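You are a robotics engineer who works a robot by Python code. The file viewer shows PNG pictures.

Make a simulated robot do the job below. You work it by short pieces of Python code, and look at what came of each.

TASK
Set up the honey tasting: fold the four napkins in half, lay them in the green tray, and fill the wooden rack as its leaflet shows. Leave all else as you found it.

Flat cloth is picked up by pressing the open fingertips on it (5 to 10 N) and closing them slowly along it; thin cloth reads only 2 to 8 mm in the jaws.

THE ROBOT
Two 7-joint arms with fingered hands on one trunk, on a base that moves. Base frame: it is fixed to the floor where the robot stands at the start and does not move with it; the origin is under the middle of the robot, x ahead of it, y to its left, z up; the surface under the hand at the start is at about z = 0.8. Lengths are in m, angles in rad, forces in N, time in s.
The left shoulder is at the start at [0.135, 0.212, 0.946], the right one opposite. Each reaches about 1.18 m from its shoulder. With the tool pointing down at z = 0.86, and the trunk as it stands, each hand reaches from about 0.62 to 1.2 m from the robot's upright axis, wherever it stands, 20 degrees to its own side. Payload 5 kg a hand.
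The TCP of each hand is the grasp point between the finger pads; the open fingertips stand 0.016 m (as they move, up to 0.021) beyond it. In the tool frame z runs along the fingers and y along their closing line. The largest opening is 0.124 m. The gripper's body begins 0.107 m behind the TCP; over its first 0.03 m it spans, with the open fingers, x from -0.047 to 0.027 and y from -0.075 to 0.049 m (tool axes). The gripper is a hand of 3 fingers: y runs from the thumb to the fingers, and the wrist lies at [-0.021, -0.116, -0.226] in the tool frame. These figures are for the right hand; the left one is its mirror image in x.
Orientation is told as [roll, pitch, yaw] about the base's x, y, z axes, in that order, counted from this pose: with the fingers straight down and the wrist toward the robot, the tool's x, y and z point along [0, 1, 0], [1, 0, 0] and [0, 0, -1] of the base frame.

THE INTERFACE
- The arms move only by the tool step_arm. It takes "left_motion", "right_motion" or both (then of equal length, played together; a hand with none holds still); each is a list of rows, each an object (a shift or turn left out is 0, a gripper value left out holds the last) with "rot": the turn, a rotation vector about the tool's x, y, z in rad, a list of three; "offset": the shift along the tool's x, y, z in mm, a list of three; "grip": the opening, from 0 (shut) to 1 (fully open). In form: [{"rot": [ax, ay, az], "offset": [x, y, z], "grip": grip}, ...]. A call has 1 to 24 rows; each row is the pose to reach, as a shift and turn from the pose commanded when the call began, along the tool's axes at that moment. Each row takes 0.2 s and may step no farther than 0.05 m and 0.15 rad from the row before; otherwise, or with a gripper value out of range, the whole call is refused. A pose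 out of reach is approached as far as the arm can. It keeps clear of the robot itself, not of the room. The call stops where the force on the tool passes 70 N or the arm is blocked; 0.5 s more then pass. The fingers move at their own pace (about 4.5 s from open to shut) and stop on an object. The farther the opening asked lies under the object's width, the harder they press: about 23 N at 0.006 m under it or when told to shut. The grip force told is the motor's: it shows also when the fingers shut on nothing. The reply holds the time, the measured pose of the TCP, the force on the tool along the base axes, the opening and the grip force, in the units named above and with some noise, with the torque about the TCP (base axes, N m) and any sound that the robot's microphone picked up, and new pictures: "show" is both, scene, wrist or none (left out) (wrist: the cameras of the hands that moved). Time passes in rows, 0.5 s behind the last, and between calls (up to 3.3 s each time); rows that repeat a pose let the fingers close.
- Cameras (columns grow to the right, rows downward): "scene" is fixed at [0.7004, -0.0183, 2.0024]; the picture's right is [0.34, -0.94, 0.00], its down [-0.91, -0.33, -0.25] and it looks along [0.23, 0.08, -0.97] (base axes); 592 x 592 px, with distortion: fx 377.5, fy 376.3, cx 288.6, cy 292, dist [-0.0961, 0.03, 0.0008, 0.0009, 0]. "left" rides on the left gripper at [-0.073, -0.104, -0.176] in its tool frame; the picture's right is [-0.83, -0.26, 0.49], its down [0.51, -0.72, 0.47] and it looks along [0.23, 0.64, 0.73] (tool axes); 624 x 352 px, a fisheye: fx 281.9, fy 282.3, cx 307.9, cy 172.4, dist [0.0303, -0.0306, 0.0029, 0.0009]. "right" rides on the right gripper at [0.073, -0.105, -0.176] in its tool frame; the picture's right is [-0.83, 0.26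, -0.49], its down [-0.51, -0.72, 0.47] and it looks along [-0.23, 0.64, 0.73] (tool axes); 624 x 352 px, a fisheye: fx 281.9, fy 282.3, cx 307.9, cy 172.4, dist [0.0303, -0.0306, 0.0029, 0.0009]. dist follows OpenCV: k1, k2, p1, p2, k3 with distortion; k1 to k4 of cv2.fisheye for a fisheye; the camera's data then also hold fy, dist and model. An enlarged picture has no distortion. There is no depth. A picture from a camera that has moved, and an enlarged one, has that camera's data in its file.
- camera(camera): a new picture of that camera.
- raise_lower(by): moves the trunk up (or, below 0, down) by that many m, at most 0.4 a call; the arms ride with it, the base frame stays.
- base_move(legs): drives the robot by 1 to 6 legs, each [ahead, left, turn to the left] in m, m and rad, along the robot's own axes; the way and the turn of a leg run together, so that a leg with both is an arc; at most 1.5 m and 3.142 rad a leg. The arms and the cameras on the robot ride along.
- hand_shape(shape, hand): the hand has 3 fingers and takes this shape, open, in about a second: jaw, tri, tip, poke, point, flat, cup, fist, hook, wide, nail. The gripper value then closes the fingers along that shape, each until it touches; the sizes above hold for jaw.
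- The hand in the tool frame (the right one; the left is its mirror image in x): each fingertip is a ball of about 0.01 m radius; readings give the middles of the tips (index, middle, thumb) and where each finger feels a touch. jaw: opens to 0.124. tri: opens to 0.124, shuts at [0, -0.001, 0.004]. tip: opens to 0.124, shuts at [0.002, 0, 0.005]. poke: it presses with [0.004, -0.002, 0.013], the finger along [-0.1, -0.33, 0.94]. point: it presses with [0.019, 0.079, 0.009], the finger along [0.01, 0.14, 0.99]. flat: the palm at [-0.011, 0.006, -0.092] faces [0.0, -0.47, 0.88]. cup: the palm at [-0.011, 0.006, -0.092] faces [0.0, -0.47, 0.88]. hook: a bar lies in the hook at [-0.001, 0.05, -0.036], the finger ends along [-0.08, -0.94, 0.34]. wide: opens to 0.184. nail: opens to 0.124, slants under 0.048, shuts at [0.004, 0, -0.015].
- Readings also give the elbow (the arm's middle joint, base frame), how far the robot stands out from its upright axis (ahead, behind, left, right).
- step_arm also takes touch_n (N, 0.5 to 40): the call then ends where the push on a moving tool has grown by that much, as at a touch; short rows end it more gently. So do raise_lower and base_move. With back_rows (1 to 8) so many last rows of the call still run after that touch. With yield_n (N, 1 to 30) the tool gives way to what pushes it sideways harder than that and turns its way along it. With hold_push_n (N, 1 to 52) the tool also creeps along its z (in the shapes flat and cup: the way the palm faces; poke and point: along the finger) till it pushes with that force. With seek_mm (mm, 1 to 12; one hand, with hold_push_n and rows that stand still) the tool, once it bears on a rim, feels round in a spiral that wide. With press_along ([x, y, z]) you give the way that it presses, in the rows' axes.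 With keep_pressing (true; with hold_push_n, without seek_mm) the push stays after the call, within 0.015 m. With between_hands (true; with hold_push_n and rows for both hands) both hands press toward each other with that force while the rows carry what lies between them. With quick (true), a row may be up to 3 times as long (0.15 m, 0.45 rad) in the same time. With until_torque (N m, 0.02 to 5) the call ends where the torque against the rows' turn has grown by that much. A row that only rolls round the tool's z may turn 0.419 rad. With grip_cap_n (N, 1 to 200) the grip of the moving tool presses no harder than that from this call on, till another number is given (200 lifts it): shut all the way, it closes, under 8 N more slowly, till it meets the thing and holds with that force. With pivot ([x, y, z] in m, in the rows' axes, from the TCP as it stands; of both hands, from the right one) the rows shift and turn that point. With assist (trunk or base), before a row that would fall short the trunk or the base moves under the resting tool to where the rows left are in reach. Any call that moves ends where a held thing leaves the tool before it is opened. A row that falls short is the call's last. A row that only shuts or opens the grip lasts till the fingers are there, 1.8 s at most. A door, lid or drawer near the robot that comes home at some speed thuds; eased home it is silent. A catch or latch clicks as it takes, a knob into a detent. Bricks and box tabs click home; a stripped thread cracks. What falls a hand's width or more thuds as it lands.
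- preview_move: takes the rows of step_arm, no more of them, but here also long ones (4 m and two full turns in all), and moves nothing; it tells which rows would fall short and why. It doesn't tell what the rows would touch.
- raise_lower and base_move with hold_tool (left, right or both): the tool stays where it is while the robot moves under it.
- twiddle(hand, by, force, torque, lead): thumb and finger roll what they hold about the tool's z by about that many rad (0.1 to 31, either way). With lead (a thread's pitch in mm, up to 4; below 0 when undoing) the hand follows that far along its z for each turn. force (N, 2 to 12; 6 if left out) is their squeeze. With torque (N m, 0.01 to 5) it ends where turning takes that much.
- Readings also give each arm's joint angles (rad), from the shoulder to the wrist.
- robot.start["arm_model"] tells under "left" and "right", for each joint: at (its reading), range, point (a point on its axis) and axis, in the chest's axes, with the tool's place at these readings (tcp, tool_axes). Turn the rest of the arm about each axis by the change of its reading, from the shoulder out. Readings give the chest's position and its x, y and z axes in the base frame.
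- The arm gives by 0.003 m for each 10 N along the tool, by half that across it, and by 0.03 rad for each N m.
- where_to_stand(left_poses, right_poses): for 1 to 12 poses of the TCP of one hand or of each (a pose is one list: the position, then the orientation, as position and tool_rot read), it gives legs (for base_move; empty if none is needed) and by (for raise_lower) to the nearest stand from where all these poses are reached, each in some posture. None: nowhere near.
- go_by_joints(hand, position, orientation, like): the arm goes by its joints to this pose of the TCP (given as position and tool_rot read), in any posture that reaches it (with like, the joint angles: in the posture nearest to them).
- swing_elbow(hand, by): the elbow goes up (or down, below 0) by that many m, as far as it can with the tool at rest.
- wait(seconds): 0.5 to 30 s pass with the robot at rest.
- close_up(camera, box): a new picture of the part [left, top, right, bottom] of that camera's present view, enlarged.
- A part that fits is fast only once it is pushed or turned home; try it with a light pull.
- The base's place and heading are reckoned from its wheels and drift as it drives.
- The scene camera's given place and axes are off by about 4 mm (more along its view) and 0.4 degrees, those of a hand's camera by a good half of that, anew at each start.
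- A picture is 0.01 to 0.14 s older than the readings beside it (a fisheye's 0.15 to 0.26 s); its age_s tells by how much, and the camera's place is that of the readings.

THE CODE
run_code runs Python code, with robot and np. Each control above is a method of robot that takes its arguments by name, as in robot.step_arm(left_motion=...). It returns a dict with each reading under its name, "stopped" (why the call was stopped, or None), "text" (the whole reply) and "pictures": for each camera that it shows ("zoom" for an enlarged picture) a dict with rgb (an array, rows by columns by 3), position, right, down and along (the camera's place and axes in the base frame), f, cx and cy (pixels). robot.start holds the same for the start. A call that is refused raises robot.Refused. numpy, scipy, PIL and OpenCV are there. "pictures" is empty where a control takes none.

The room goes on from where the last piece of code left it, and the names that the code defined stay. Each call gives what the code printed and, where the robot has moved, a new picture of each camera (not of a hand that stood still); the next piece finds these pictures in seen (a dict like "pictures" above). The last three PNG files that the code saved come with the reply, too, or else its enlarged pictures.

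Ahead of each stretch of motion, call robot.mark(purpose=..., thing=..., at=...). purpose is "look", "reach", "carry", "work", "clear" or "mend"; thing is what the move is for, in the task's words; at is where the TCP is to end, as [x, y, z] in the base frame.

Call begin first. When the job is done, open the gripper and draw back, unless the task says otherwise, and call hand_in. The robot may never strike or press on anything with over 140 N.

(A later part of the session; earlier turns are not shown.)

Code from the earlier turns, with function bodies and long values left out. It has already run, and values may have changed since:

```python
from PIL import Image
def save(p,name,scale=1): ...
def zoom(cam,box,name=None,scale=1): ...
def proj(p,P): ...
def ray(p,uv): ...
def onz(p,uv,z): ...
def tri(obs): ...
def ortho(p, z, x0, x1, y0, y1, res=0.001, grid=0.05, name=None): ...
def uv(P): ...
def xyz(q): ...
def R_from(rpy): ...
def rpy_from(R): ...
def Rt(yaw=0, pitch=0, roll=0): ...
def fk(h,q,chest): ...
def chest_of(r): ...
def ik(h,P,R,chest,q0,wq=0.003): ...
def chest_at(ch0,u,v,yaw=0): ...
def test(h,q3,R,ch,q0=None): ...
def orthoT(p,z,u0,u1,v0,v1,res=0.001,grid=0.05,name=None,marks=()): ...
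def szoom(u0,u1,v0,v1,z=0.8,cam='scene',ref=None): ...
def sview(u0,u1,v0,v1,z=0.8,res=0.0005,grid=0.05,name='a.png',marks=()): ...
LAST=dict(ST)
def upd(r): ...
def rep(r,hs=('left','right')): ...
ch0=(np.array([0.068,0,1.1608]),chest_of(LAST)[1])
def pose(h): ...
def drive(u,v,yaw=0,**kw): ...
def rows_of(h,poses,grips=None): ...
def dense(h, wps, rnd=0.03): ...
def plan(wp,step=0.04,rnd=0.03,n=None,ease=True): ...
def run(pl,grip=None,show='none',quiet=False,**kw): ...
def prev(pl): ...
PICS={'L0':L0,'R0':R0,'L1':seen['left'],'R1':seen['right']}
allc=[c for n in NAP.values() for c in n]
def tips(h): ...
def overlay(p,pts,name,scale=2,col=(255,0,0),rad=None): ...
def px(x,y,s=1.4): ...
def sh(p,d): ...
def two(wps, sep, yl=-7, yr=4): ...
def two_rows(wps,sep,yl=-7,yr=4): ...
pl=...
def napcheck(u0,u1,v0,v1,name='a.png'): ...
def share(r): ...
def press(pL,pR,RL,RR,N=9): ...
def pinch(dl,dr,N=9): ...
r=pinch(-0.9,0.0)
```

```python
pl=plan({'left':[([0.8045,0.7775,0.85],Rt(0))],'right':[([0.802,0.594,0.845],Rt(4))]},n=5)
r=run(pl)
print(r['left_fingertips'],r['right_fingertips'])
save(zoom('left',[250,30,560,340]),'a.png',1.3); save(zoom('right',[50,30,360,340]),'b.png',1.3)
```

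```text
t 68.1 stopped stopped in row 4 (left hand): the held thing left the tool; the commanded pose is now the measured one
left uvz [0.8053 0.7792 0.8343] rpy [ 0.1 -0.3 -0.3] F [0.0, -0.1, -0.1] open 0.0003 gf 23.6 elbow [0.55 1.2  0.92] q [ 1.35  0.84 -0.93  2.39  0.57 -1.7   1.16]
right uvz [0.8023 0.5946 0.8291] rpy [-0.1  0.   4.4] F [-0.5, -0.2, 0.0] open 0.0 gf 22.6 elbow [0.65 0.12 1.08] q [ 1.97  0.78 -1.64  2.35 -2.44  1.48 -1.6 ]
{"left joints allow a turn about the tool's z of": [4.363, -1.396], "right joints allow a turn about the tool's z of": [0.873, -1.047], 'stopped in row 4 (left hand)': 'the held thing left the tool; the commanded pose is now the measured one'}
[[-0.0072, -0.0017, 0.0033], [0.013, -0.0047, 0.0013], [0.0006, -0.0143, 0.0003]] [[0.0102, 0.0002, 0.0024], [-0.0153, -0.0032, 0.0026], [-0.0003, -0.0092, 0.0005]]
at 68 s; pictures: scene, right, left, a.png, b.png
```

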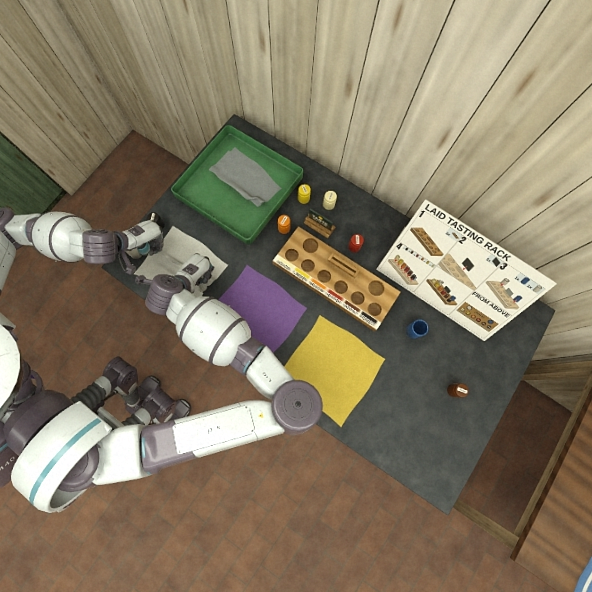

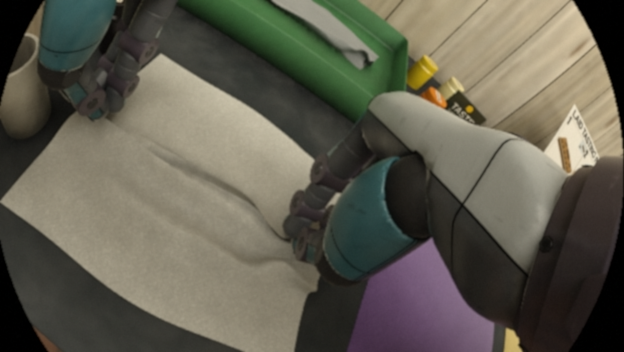

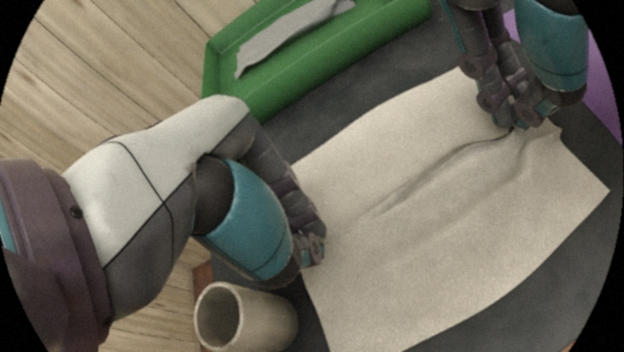

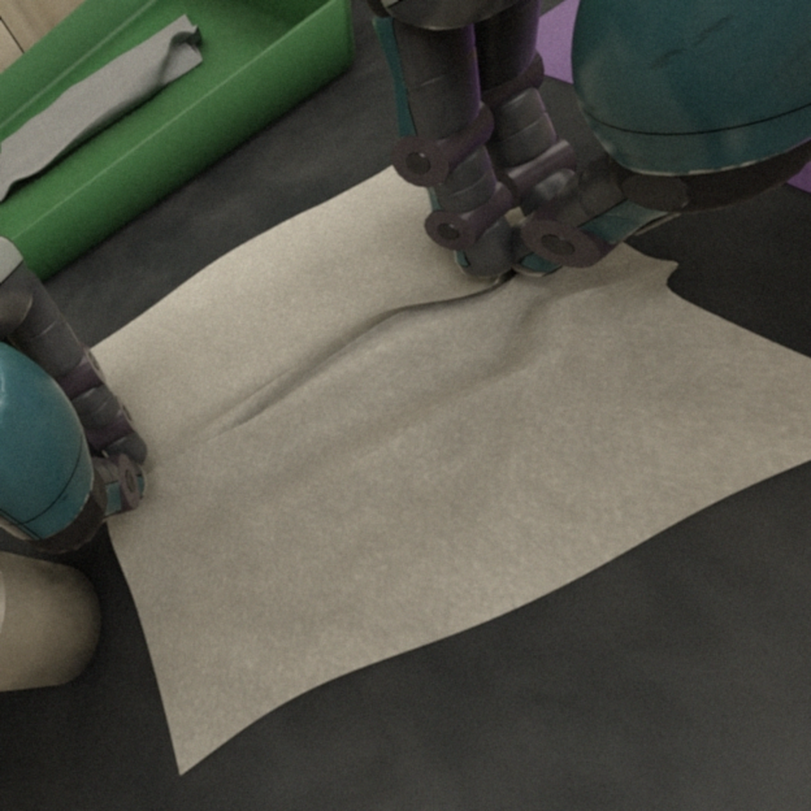

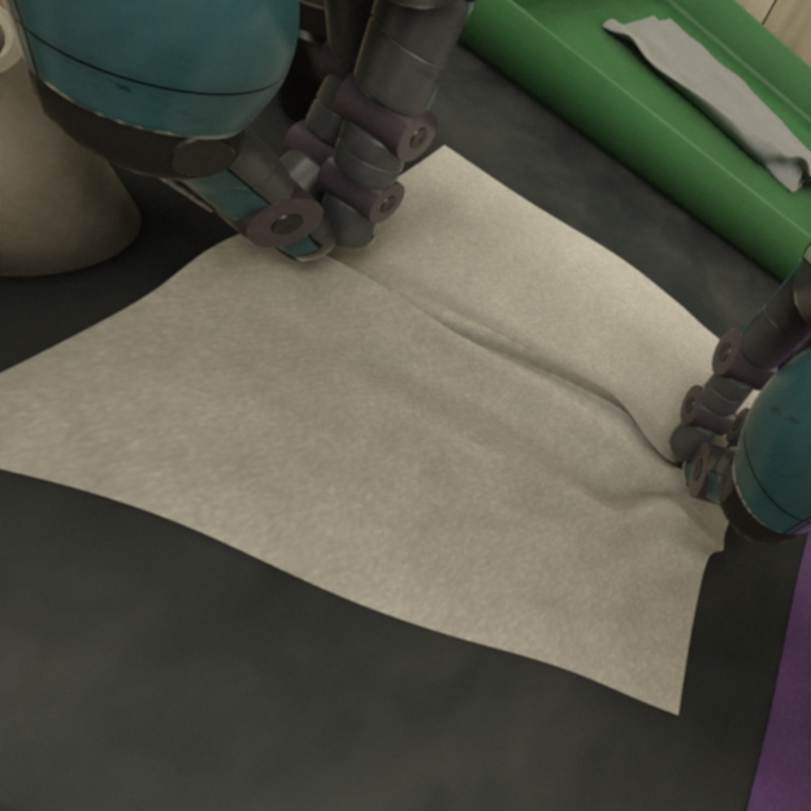

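```python
save(zoom('right',[55,70,175,190]),'a.png',1.3); save(zoom('left',[460,70,580,190]),'b.png',1.3)
napcheck(0.64,0.98,0.52,0.89,'c.png')
```

```text
at 68 s; pictures: a.png, b.png, c.png
```

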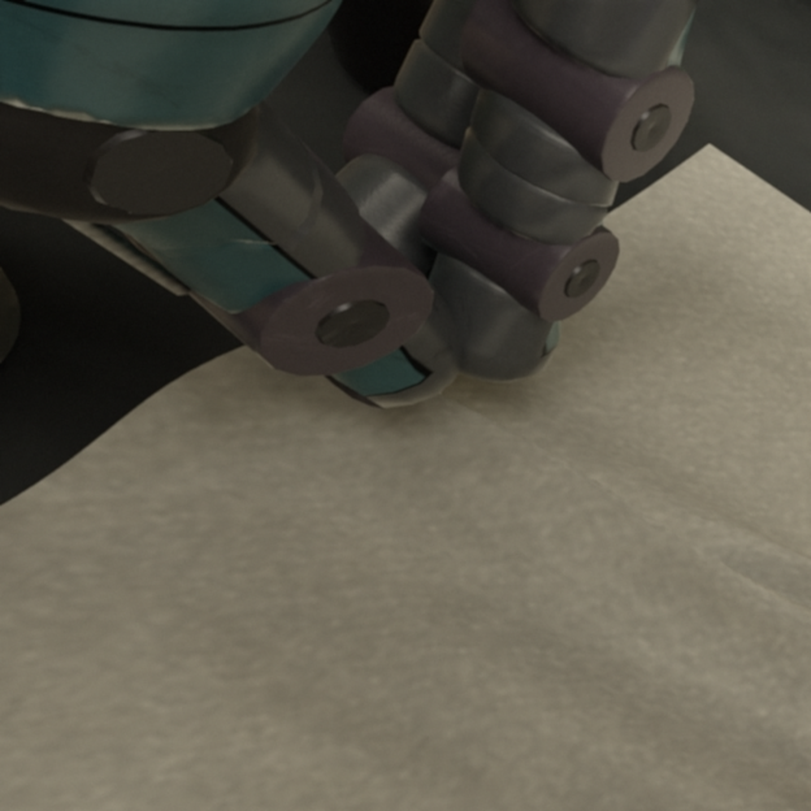

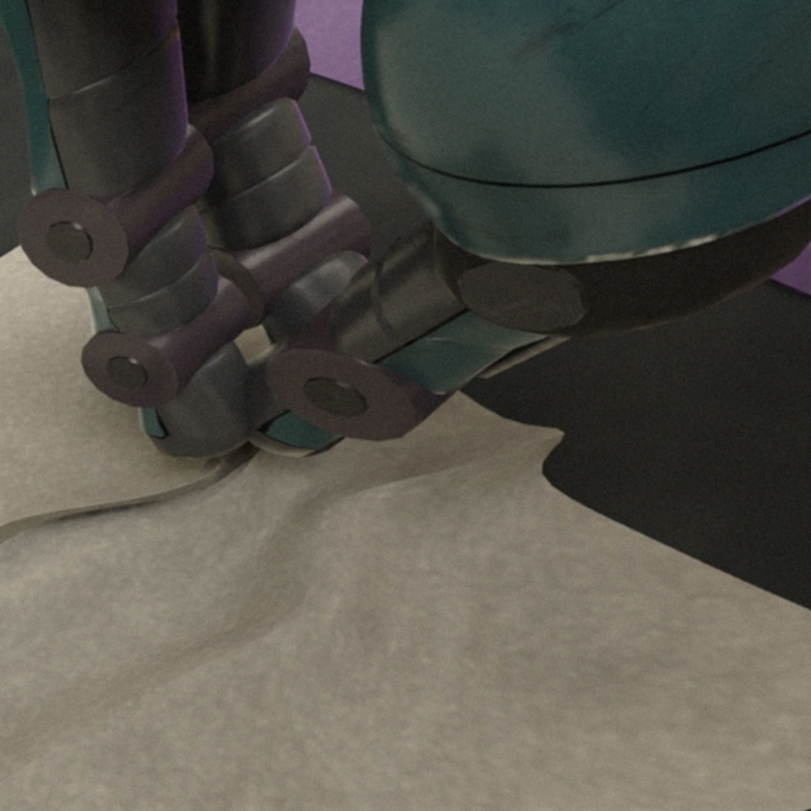

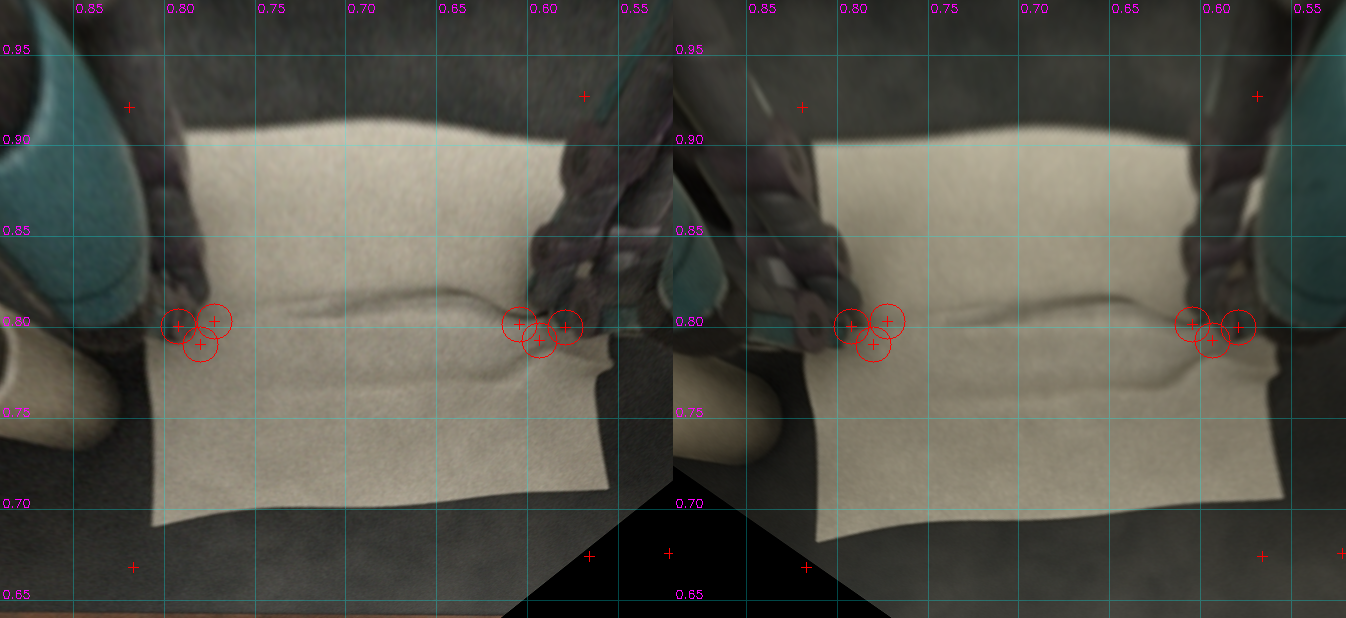

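```python
robot.mark(purpose='mend',thing='white napkin',at=list(xyz([0.805,0.77,0.85])))
pl=plan({'left':[([0.805,0.775,0.853],Rt(-2))],'right':[([0.802,0.5945,0.885],Rt(4))]},n=10,ease=False)
r=run(pl,grip={'left':0.5})
z1=zoom('right',[20,60,320,340],'a.png',1.4); z3=zoom('left',[270,40,570,340],'b.png',1.4); z2=zoom('scene',[125,210,240,325],'c.png',1.4)
```

```text
t 70.6 stopped None
left uvz [0.8047 0.7751 0.8529] rpy [-0.2  0.  -1.8] F [0.1, -0.3, -0.4] open 0.0612 gf 0.0 elbow [0.56 1.2  0.93] q [ 1.37  0.83 -0.9   2.4   0.62 -1.72  1.14]
right uvz [0.8022 0.5943 0.8857] rpy [0.  0.  3.8] F [-0.2, -0.3, -0.1] open 0.0 gf 3.2 elbow [0.66 0.12 1.11] q [ 2.05  0.79 -1.57  2.37 -2.31  1.54 -1.62]
{"left joints allow a turn about the tool's z of": [4.363, -0.698], "right joints allow a turn about the tool's z of": [5.061, -1.047]}
at 71 s; pictures: scene, right, left, a.png, b.png, c.png
```

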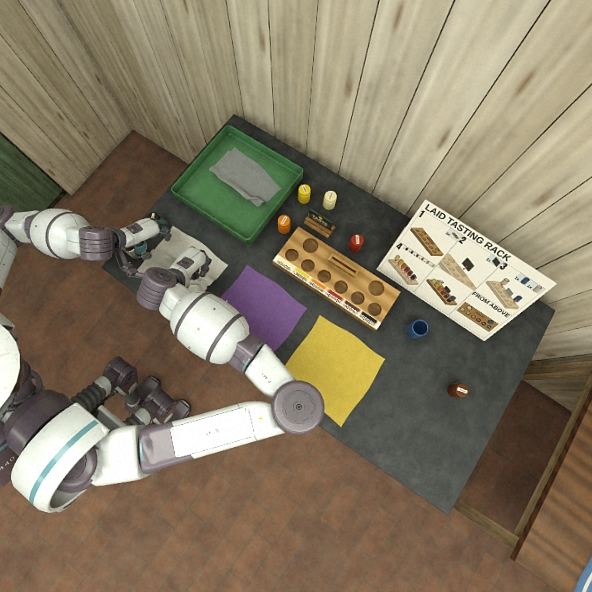

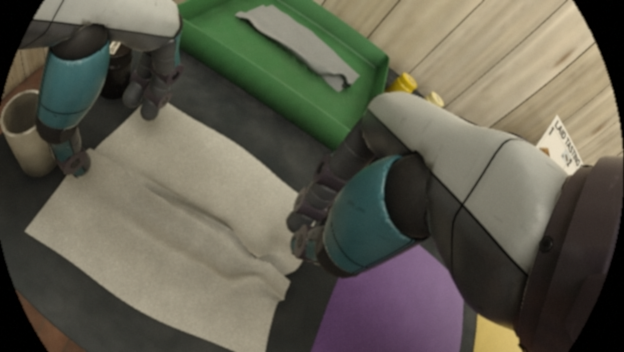

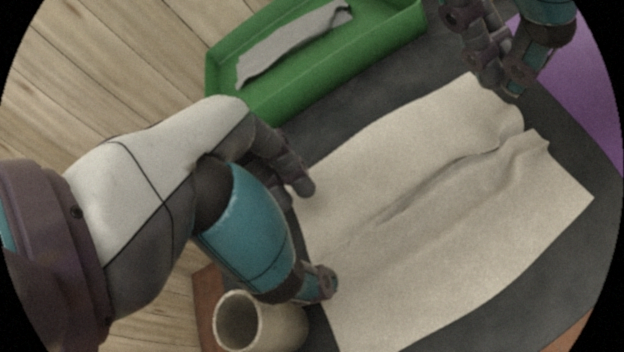

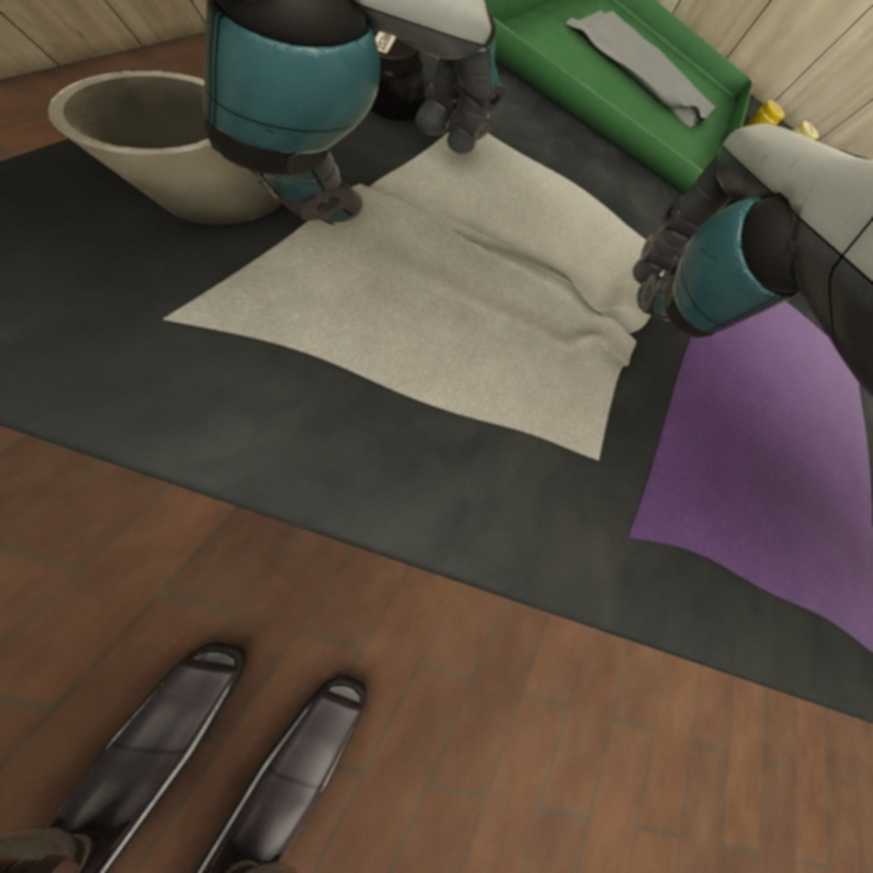

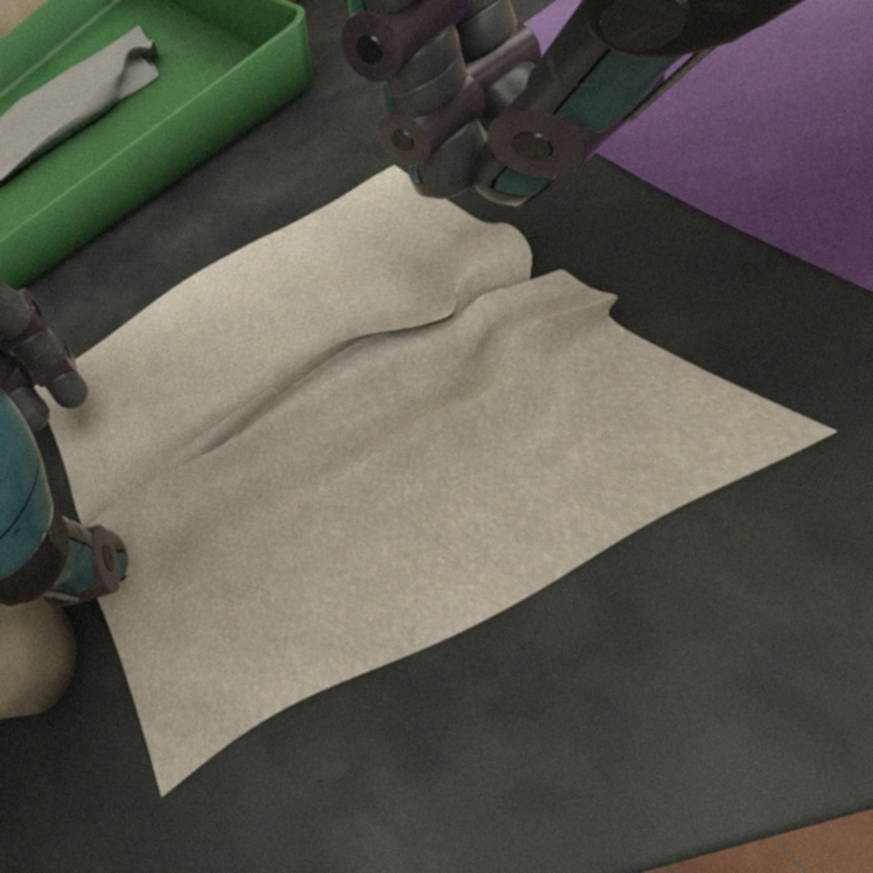

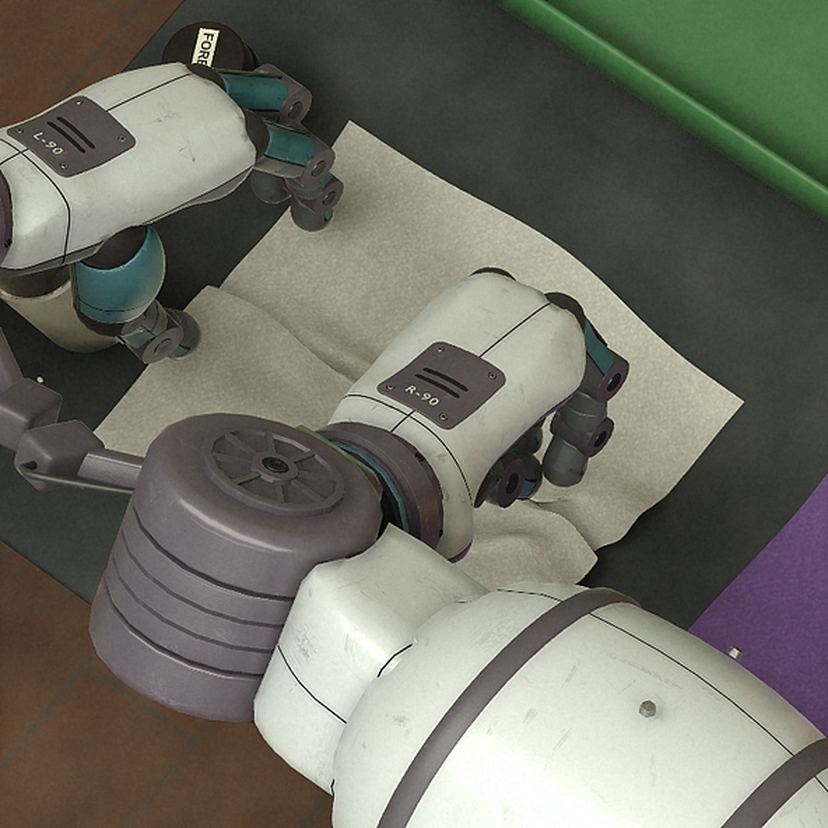

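```python
QL=np.array(LAST['left_joint angles']); QR=np.array(LAST['right_joint angles'])
for bu,bv in[(0.0,0.66),(0.08,0.66),(0.14,0.66)]:
    ch=chest_at(ch0,bu,bv); print('base',bu,bv)
    ql,qr=QL,QR
    for tu,tz,pi in((0.69,0.82,3),(0.65,0.82,-10),(0.635,0.81,-30),(0.62,0.805,-50),(0.72,1.12,-30)):
        ql=test('left',[tu,0.69+0.095,tz],Rt(-3,pi),ch,ql); qr=test('right',[tu,0.69-0.095,tz],Rt(3,pi),ch,qr)
z=zoom('right',[0,100,330,352],'a.png',1.4)
save(PICS['R0'],'b.png',2)
```

```text
base 0.0 0.66
left [0.69  0.785 0.82 ] err 0.000 0.000 q [ 1.42  0.75 -0.93  2.11  0.66 -1.59  0.98] margin 0.40 elbow [0.37 1.18 0.92]
right [0.69  0.595 0.82 ] err 0.000 0.000 q [ 1.98  0.75 -1.61  2.09 -2.33  1.36 -1.77] margin 0.43 elbow [0.45 0.15 1.09]
left [0.65  0.785 0.82 ] err 0.000 0.000 q [ 1.3   0.84 -0.95  2.32  0.38 -1.51  1.09] margin 0.20 elbow [0.33 1.21 0.91]
right [0.65  0.595 0.82 ] err 0.000 0.000 q [ 1.91  0.8  -1.65  2.29 -2.67  1.43 -1.6 ] margin 0.19 elbow [0.43 0.13 1.06]
left [0.635 0.785 0.81 ] err 0.000 0.000 q [ 1.11  0.9  -1.02  2.41 -0.16 -1.33  1.25] margin 0.10 elbow [0.27 1.23 0.88]
right [0.635 0.595 0.81 ] err 0.012 0.077 q [ 2.57  0.28 -2.57  2.37 -2.86  1.51 -0.63] margin 0.00 elbow [0.52 0.33 1.31]
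left [0.62  0.785 0.805] err 0.000 0.000 q [ 0.95  0.92 -1.11  2.37 -0.77 -1.21  1.49] margin 0.14 elbow [0.22 1.23 0.86]
right [0.62  0.595 0.805] err 0.038 0.193 q [ 2.41  0.08 -2.57  2.35 -2.86  2.01 -0.47] margin 0.00 elbow [0.55 0.43 1.25]
left [0.72  0.785 1.12 ] err 0.000 0.000 q [ 1.69  0.74 -0.75  2.31  0.5  -1.65  0.97] margin 0.21 elbow [0.43 1.18 1.01]
right [0.72  0.595 1.12 ] err 0.000 0.000 q [ 2.97  0.66 -2.21  2.28 -2.41  1.13 -1.27] margin 0.00 elbow [0.37 0.18 1.42]
base 0.08 0.66
left [0.69  0.785 0.82 ] err 0.000 0.000 q [ 1.35  0.82 -0.93  2.31  0.63 -1.66  1.08] margin 0.20 elbow [0.42 1.2  0.92]
right [0.69  0.595 0.82 ] err 0.000 0.000 q [ 1.97  0.8  -1.63  2.28 -2.38  1.45 -1.65] margin 0.23 elbow [0.52 0.13 1.08]
left [0.65  0.785 0.82 ] err 0.000 0.000 q [ 1.24  0.89 -0.98  2.5   0.32 -1.59  1.18] margin 0.02 elbow [0.38 1.23 0.91]
right [0.65  0.595 0.82 ] err 0.000 0.000 q [ 1.9   0.82 -1.69  2.46 -2.73  1.56 -1.5 ] margin 0.05 elbow [0.51 0.12 1.06]
left [0.635 0.785 0.81 ] err 0.021 0.006 q [ 1.07  0.94 -1.13  2.51 -0.3  -1.41  1.32] margin 0.00 elbow [0.33 1.24 0.89]
right [0.635 0.595 0.81 ] err 0.013 0.068 q [ 2.51  0.22 -2.57  2.51 -2.86  1.73 -0.54] margin 0.00 elbow [0.62 0.36 1.29]
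left [0.62  0.785 0.805] err 0.000 0.000 q [ 0.92  0.98 -1.26  2.5  -0.92 -1.34  1.52] margin 0.01 elbow [0.27 1.25 0.88]
right [0.62  0.595 0.805] err 0.042 0.207 q [ 2.44  0.08 -2.57  2.48 -2.86  2.01 -0.45] margin 0.00 elbow [0.63 0.43 1.26]
left [0.72  0.785 1.12 ] err 0.000 0.000 q [ 1.7   0.78 -0.74  2.49  0.55 -1.79  1.06] margin 0.02 elbow [0.5  1.19 1.02]
right [0.72  0.595 1.12 ] err 0.000 0.000 q [ 2.97  0.72 -2.12  2.46 -2.38  1.29 -1.25] margin 0.00 elbow [0.44 0.15 1.41]
base 0.14 0.66
left [0.69  0.785 0.82 ] err 0.000 0.000 q [ 1.31  0.86 -0.94  2.45  0.61 -1.71  1.16] margin 0.06 elbow [0.46 1.22 0.92]
right [0.69  0.595 0.82 ] err 0.000 0.000 q [ 1.95  0.81 -1.64  2.42 -2.42  1.53 -1.55] margin 0.10 elbow [0.57 0.13 1.08]
left [0.65  0.785 0.82 ] err 0.039 0.062 q [ 1.26  0.88 -1.04  2.51  0.34 -1.64  1.22] margin 0.00 elbow [0.45 1.22 0.91]
right [0.65  0.595 0.82 ] err 0.025 0.040 q [ 1.91  0.76 -1.75  2.51 -2.72  1.65 -1.43] margin 0.00 elbow [0.58 0.14 1.06]
left [0.635 0.785 0.81 ] err 0.062 0.056 q [ 1.08  0.94 -1.33  2.51 -0.51 -1.46  1.44] margin 0.00 elbow [0.38 1.24 0.88]
right [0.635 0.595 0.81 ] err 0.042 0.078 q [ 2.38  0.12 -2.57  2.51 -2.86  1.92 -0.48] margin 0.00 elbow [0.7  0.41 1.23]
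left [0.62  0.785 0.805] err 0.017 0.039 q [ 0.95  1.   -1.49  2.51 -1.11 -1.46  1.6 ] margin 0.00 elbow [0.34 1.25 0.88]
right [0.62  0.595 0.805] err 0.064 0.241 q [ 2.41  0.06 -2.57  2.51 -2.86  2.01 -0.44] margin 0.00 elbow [0.7  0.44 1.24]
left [0.72  0.785 1.12 ] err 0.031 0.074 q [ 1.81  0.78 -0.78  2.51  0.71 -1.89  1.14] margin 0.00 elbow [0.57 1.19 1.06]
right [0.72  0.595 1.12 ] err 0.020 0.048 q [ 2.97  0.72 -2.02  2.51 -2.25  1.37 -1.27] margin 0.00 elbow [0.5  0.16 1.42]
at 71 s; pictures: a.png, b.png
```

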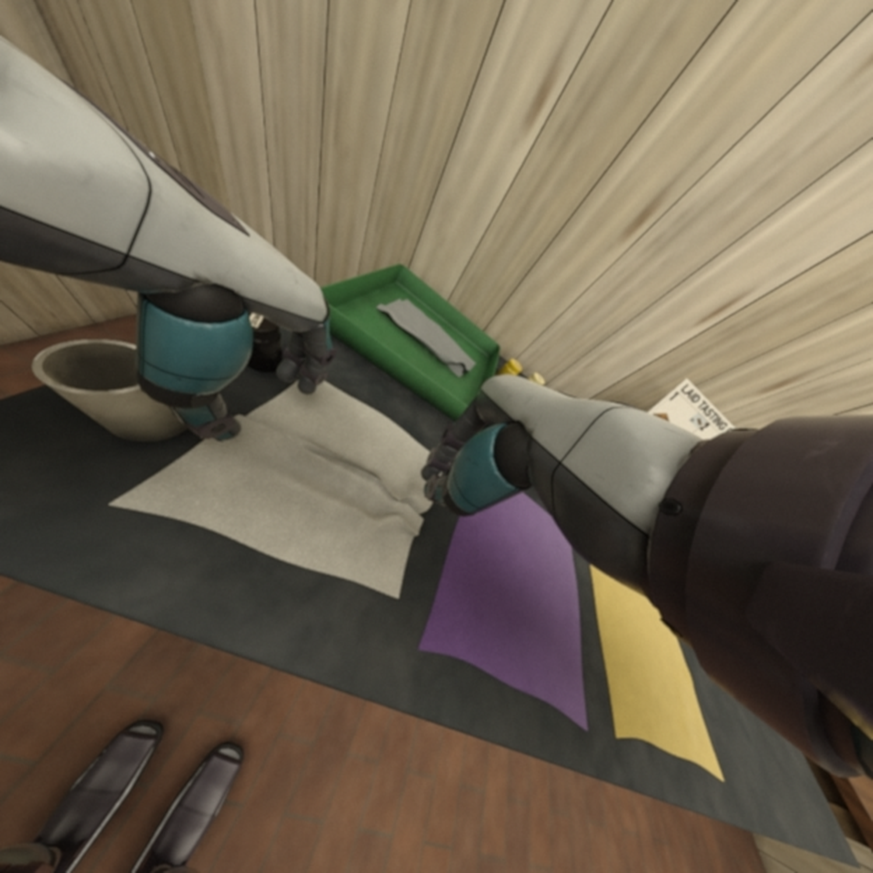

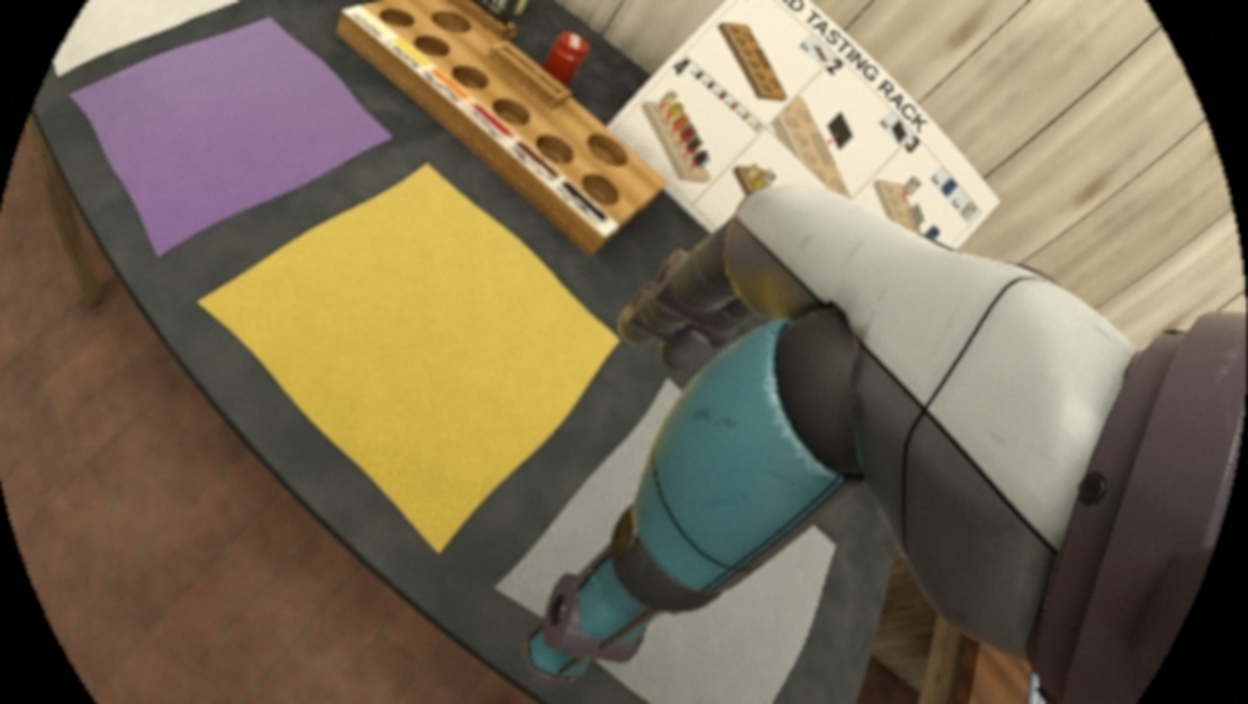

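```python
ch=chest_at(ch0,0.0,0.65)
for yaw in(0,15,30,45):
    q=QR
    for tu,tz,pi in((0.69,0.82,3),(0.635,0.81,-25),(0.625,0.805,-40)):
        print(yaw,pi,end=' '); q=test('right',[tu,0.595,tz],Rt(yaw,pi),ch,q)
print('flipped')
q=np.array([1.6,0.8,-1.15,2.1,0.7,-1.55,1.1])
for tu,tz,pi in((0.69,0.82,3),(0.635,0.81,-25),(0.62,0.805,-50),(0.72,1.12,-30)):
    q=test('right',[tu,0.595,tz],Rt(3,pi),ch,q)
qa,_,_=ik('right',xyz([0.59,0.5,1.0]),Rt(4,0),ch,QR)
for tgt,R in(([0.62,0.55,0.95],Rt(4,0)),([0.62,0.55,0.95],Rt(20,-30)),([0.66,0.59,0.92],Rt(4,0))):
    qb,_,_=ik('right',xyz(tgt),R,ch,np.array([1.7,0.85,-1.15,2.1,0.7,-1.55,1.1]))
    print(np.round(qa,2),np.round(qb,2))
    for t in np.linspace(0,1,7): print(np.round(uv(fk('right',qa+(qb-qa)*t,ch)[0]),2),end=' ')
    print()
```

```text
0 3 right [0.69  0.595 0.82 ] err 0.000 0.000 q [ 1.98  0.72 -1.6   2.08 -2.34  1.4  -1.71] margin 0.43 elbow [0.46 0.15 1.09]
0 -25 right [0.635 0.595 0.81 ] err 0.000 0.002 q [ 2.56  0.33 -2.55  2.36 -2.86  1.45 -0.65] margin 0.00 elbow [0.52 0.3  1.31]
0 -40 right [0.625 0.595 0.805] err 0.018 0.095 q [ 2.47  0.15 -2.57  2.36 -2.86  1.82 -0.51] margin 0.00 elbow [0.55 0.39 1.27]
15 3 right [0.69  0.595 0.82 ] err 0.000 0.000 q [ 1.99  0.77 -1.61  2.07 -2.28  1.22 -1.97] margin 0.44 elbow [0.45 0.13 1.09]
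15 -25 right [0.635 0.595 0.81 ] err 0.016 0.118 q [ 1.07  0.75 -0.78  2.34 -2.86  1.24 -2.32] margin 0.00 elbow [0.28 0.13 0.84]
15 -40 right [0.625 0.595 0.805] err 0.021 0.156 q [ 0.48  0.32 -0.23  2.36 -2.86  0.84 -3.  ] margin 0.00 elbow [0.08 0.3  0.69]
30 3 right [0.69  0.595 0.82 ] err 0.000 0.000 q [ 1.99  0.8  -1.61  2.04 -2.17  1.06 -2.28] margin 0.47 elbow [0.44 0.12 1.09]
30 -25 right [0.635 0.595 0.81 ] err 0.000 0.001 q [ 1.15  0.89 -0.94  2.33 -2.86  0.95 -2.32] margin 0.00 elbow [0.28 0.08 0.89]
30 -40 right [0.625 0.595 0.805] err 0.000 0.000 q [ 0.56  0.52 -0.37  2.34 -2.86  0.73 -2.9 ] margin 0.00 elbow [0.11 0.21 0.73]
45 3 right [0.69  0.595 0.82 ] err 0.000 0.000 q [ 1.97  0.82 -1.58  2.   -2.    0.96 -2.65] margin 0.35 elbow [0.43 0.11 1.09]
45 -25 right [0.635 0.595 0.81 ] err 0.000 0.000 q [ 1.53  1.04 -1.33  2.25 -2.66  0.58 -2.37] margin 0.20 elbow [0.31 0.04 1.  ]
45 -40 right [0.625 0.595 0.805] err 0.000 0.000 q [ 0.97  0.98 -0.85  2.25 -2.86  0.37 -2.48] margin 0.00 elbow [0.22 0.05 0.89]
flipped
right [0.69  0.595 0.82 ] err 0.000 0.000 q [ 1.61  0.68 -1.17  2.08  0.67 -1.58  1.16] margin 0.43 elbow [0.43 0.16 0.96]
right [0.635 0.595 0.81 ] err 0.000 0.000 q [ 1.42  0.77 -1.31  2.36 -0.04 -1.52  1.36] margin 0.15 elbow [0.37 0.13 0.91]
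right [0.62  0.595 0.805] err 0.000 0.000 q [ 1.29  0.8  -1.49  2.34 -0.75 -1.46  1.55] margin 0.17 elbow [0.32 0.12 0.88]
right [0.72  0.595 1.12 ] err 0.000 0.000 q [ 1.85  0.66 -0.97  2.27  0.48 -1.7   1.12] margin 0.24 elbow [0.47 0.17 1.06]
[ 2.2   1.03 -1.41  2.4  -2.03  1.51 -1.84] [ 1.77  0.82 -1.08  2.33  0.89 -1.71  1.22]
[0.59 0.5  1.  ] [0.5  0.67 1.05] [0.48 0.74 1.2 ] [0.59 0.72 1.29] [0.7  0.66 1.23] [0.72 0.6  1.08] [0.62 0.55 0.95] 
[ 2.2   1.03 -1.41  2.4  -2.03  1.51 -1.84] [ 1.55  1.06 -1.11  2.51  0.32 -1.15  1.15]
[0.59 0.5  1.  ] [0.5  0.64 1.01] [0.46 0.71 1.11] [0.51 0.71 1.19] [0.6  0.67 1.18] [0.65 0.61 1.08] [0.62 0.55 0.95] 
[ 2.2   1.03 -1.41  2.4  -2.03  1.51 -1.84] [ 1.75  0.71 -1.13  2.21  0.8  -1.68  1.2 ]
[0.59 0.5  1.  ] [0.51 0.68 1.05] [0.5  0.76 1.19] [0.61 0.74 1.27] [0.73 0.68 1.21] [0.75 0.63 1.05] [0.66 0.59 0.92]
at 71 s; pictures: none, as the robot has not moved
```

```python
ch=chest_at(ch0,-0.05,0.65)
q=QR;ql=QL
for tu,tz,pi in((0.68,0.80,-18),(0.59,0.80,-18),(0.63,0.83,-18),(0.80,1.12,-15)):
    q=test('right',[tu,0.595,tz],Rt(5,pi),ch,q); ql=test('left',[tu,0.772,tz],Rt(-3,pi),ch,ql)
robot.mark(purpose='mend',thing='white napkin',at=list(xyz([0.68,0.685,0.80])))
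r=drive(-0.05,0.66,hold_tool='both'); rep(r)
```

```text
right [0.68  0.595 0.8  ] err 0.000 0.000 q [ 1.9   0.76 -1.69  2.12 -2.85  1.27 -1.6 ] margin 0.01 elbow [0.39 0.14 1.06]
left [0.68  0.772 0.8  ] err 0.000 0.000 q [ 1.31  0.8  -0.99  2.15  0.22 -1.32  1.09] margin 0.36 elbow [0.29 1.18 0.9 ]
right [0.59  0.595 0.8  ] err 0.000 0.002 q [ 2.33  0.64 -2.24  2.33 -2.86  1.33 -1.12] margin 0.00 elbow [0.43 0.18 1.2 ]
left [0.59  0.772 0.8  ] err 0.000 0.000 q [ 1.22  0.87 -1.01  2.36  0.14 -1.42  1.17] margin 0.15 elbow [0.25 1.21 0.9 ]
right [0.63  0.595 0.83 ] err 0.000 0.000 q [ 2.39  0.65 -2.21  2.26 -2.78  1.25 -1.18] margin 0.08 elbow [0.43 0.17 1.22]
left [0.63  0.772 0.83 ] err 0.000 0.000 q [ 1.3   0.84 -0.98  2.3   0.23 -1.42  1.12] margin 0.22 elbow [0.28 1.2  0.91]
right [0.8   0.595 1.12 ] err 0.000 0.000 q [ 2.65  0.63 -1.9   1.8  -2.04  1.06 -1.87] margin 0.32 elbow [0.4  0.18 1.34]
left [0.8   0.772 1.12 ] err 0.000 0.000 q [ 1.84  0.59 -0.8   1.83  0.69 -1.62  0.77] margin 0.39 elbow [0.44 1.11 1.05]
base [-0.0494  0.6595  0.    ] 0.12137172115651962
t 76.3 stopped None
left uvz [0.8055 0.7805 0.8538] rpy [-0.2 -0.1 -1.4] F [0.1, -0.3, 0.3] open 0.0612 gf 0.2 elbow [0.4  1.11 0.95] q [ 1.59  0.58 -0.93  1.71  0.65 -1.47  0.82]
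right uvz [0.8037 0.6004 0.8855] rpy [0.  0.  4.1] F [-0.2, 0.1, 0.5] open 0.0 gf 3.4 elbow [0.45 0.2  1.12] q [ 2.07  0.63 -1.55  1.7  -2.2   1.23 -2.04]
at 76 s; pictures: scene, right, left
```

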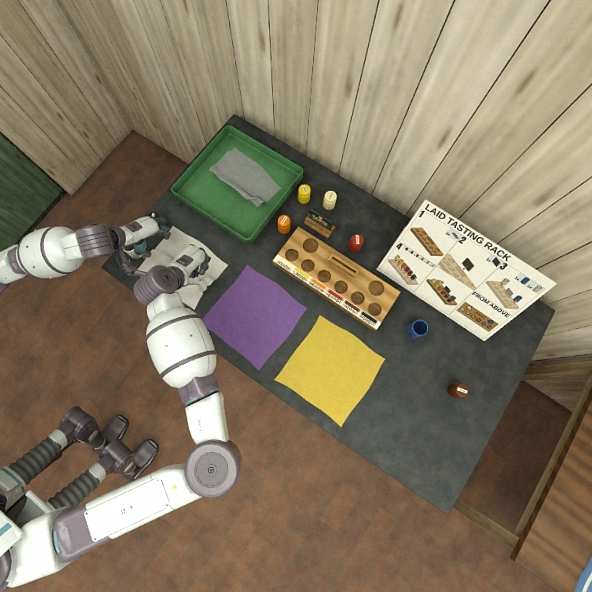

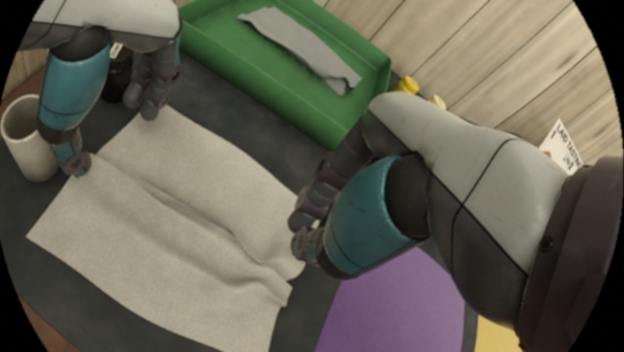

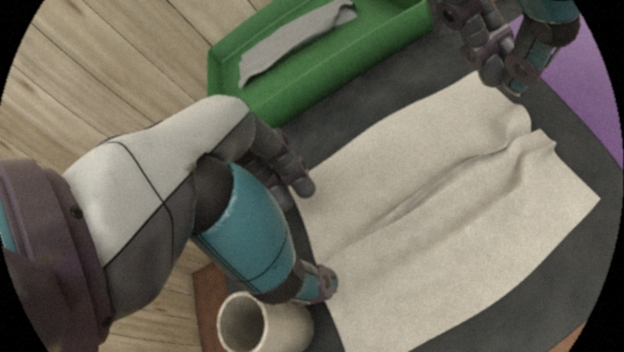

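```python
def Fl(g): return np.array([0,0.010+0.0615*g,0.0047])
def Tl(g): return np.array([0,-0.011-0.061*g,0.004-0.002*g**3])
def tcp_f(q3,R,g): return uv(xyz(q3)-R@Fl(g))
def tcp_t(q3,R,g): return uv(xyz(q3)-R@Tl(g))
RLe,RRe=Rt(-3,-18),Rt(7,-18)
pL=tcp_f([0.750,0.769,0.837],RLe,1); pR=tcp_f([0.745,0.602,0.832],RRe,1); print(pL,pR)
pl=plan({'left':[([0.78,0.770,0.865],Rt(-3,0)),([0.70,0.771,0.86],Rt(-3,-8)),(pL,RLe)],
         'right':[([0.78,0.592,0.87],Rt(6,0)),([0.70,0.593,0.855],Rt(7,-8)),(pR,RRe)]},n=20,rnd=0.02)
r=prev(pl)
if 'every row is in reach' in r['text']:
    r=run(pl,grip=1.0)
    napcheck(0.56,0.93,0.52,0.89)
```

```text
[0.6806 0.7726 0.8194] [0.6761 0.5935 0.8144]
every row is in reach
left fingertips at the last pose, as now bent (base frame): [[0.896, 0.545, 0.826], [0.904, 0.569, 0.827], [0.824, 0.579, 0.802]]
right fingertips at the last pose, as now bent (base frame): [[0.817, 0.401, 0.811], [0.811, 0.379, 0.812], [0.801, 0.395, 0.808]]
t 80.8 stopped None
left uvz [0.6815 0.7719 0.8191] rpy [ -0.1 -17.9  -3. ] F [0.3, -1.1, -0.7] open 0.123 gf 0.1 elbow [0.3  1.19 0.9 ] q [ 1.33  0.77 -0.98  2.17  0.24 -1.37  1.08]
right uvz [0.6765 0.593  0.8147] rpy [ -0.1 -18.    7.2] F [-0.2, -0.4, 0.2] open 0.1177 gf 0.0 elbow [0.38 0.13 1.05] q [ 1.87  0.82 -1.63  2.17 -2.84  1.25 -1.67]
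{"left joints allow a turn about the tool's z of": [4.363, -0.873], "right joints allow a turn about the tool's z of": [5.934, -1.047]}
at 82 s; pictures: scene, right, left, a.png
```

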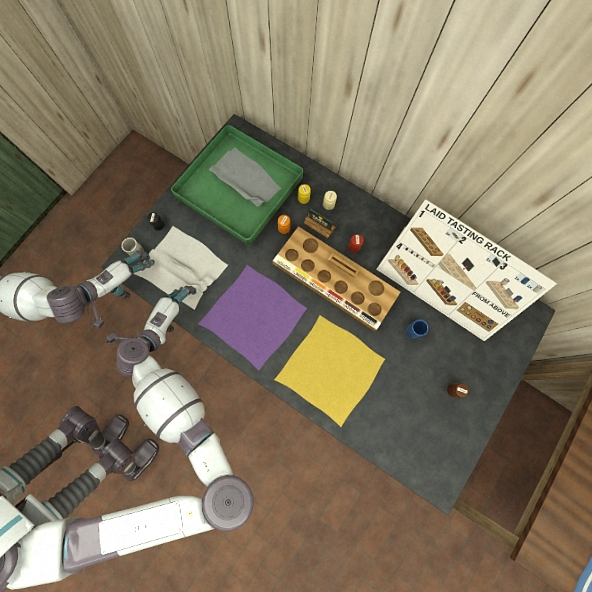

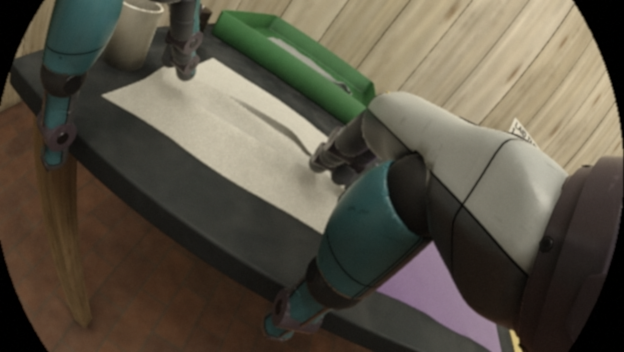

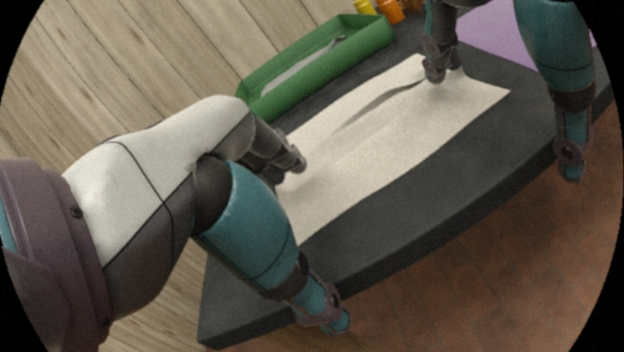

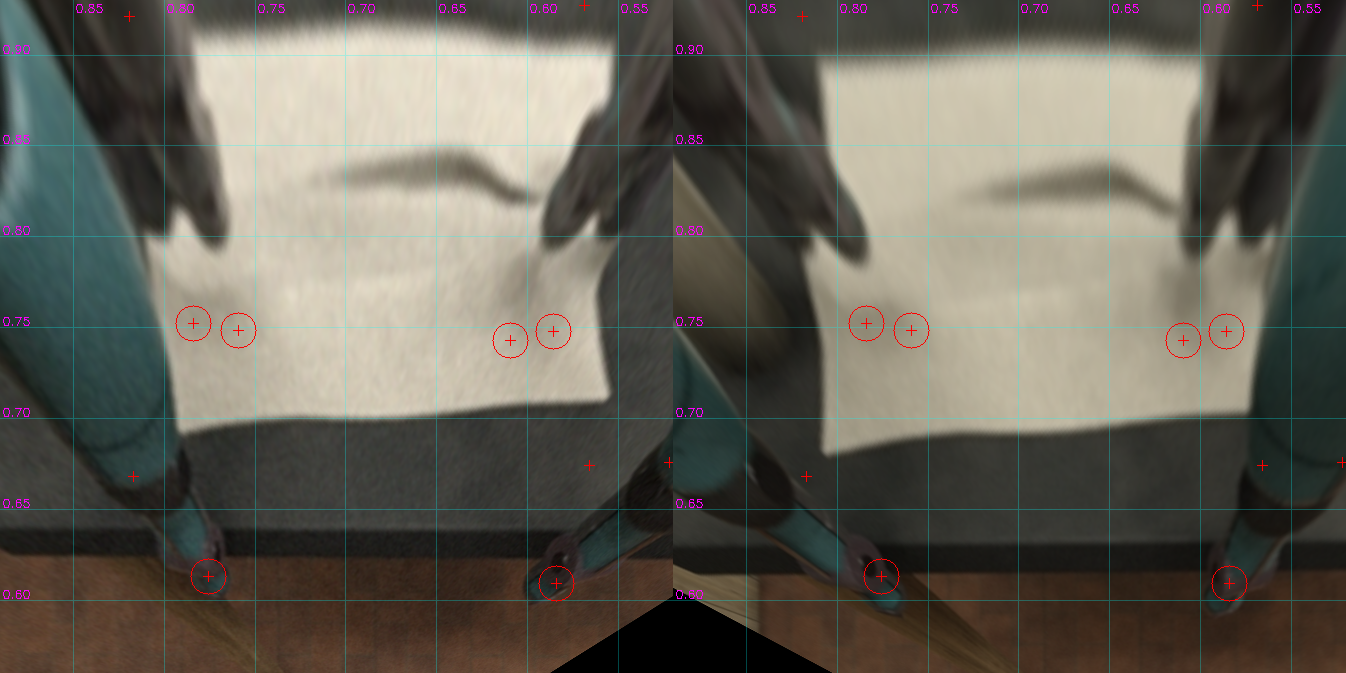

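```python
robot.mark(purpose='work',thing='white napkin',at=list(xyz([0.59,0.685,0.80])))
def shift(dl,dr,n,pre=0,post=0,grip=None,**kw):
    ps={}
    for h,d in(('left',dl),('right',dr)):
        if d is None: continue
        P,R=pose(h); ts=[0]*pre+list((np.arange(n)+1)/n)+[1]*post
        ps[h]=[(P+xyz(d)*t,R) for t in ts]
    return run(ps,grip=grip,**kw)
r=shift([-0.002,0,-0.018],[-0.002,0,-0.018],2,quiet=True)
r=shift([-0.085,0,0],[-0.099,0,0],12,pre=4,hold_push_n=5); print(r['left_fingertips'],r['right_fingertips'])
napcheck(0.52,0.89,0.52,0.89)
save(zoom('left',[250,30,600,352]),'b.png',1.3)
```

```text
t 85.7 stopped None
left uvz [0.6754 0.7721 0.7929] rpy [ -0.1 -18.3  -3. ] F [2.4, -2.0, 3.3] open 0.123 gf 0.0 elbow [0.29 1.19 0.89] q [ 1.28  0.77 -1.    2.16  0.18 -1.33  1.1 ]
right uvz [0.6694 0.5925 0.7883] rpy [ -0.1 -18.1   7.2] F [-0.3, -0.4, 1.0] open 0.118 gf 0.0 elbow [0.4  0.13 1.09] q [ 2.    0.79 -1.85  2.16 -2.88  1.2  -1.51]
{'right hand out of reach, approached as far as the arm can': 'row 5 (row 5: joint 5 at its end (1 is at the shoulder); short by 0.0 m and 0.0 rad)', "left joints allow a turn about the tool's z of": [4.363, -0.873], "right joints allow a turn about the tool's z of": [5.76, 0.0]}
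[[-0.0089, 0.0705, 0.0039], [0.0151, 0.0738, 0.004], [0.0002, -0.0724, 0.0025]] [[0.0082, 0.0706, 0.0039], [-0.0159, 0.0731, 0.0048], [-0.0005, -0.072, 0.002]]
at 86 s; pictures: scene, right, left, a.png, b.png
```

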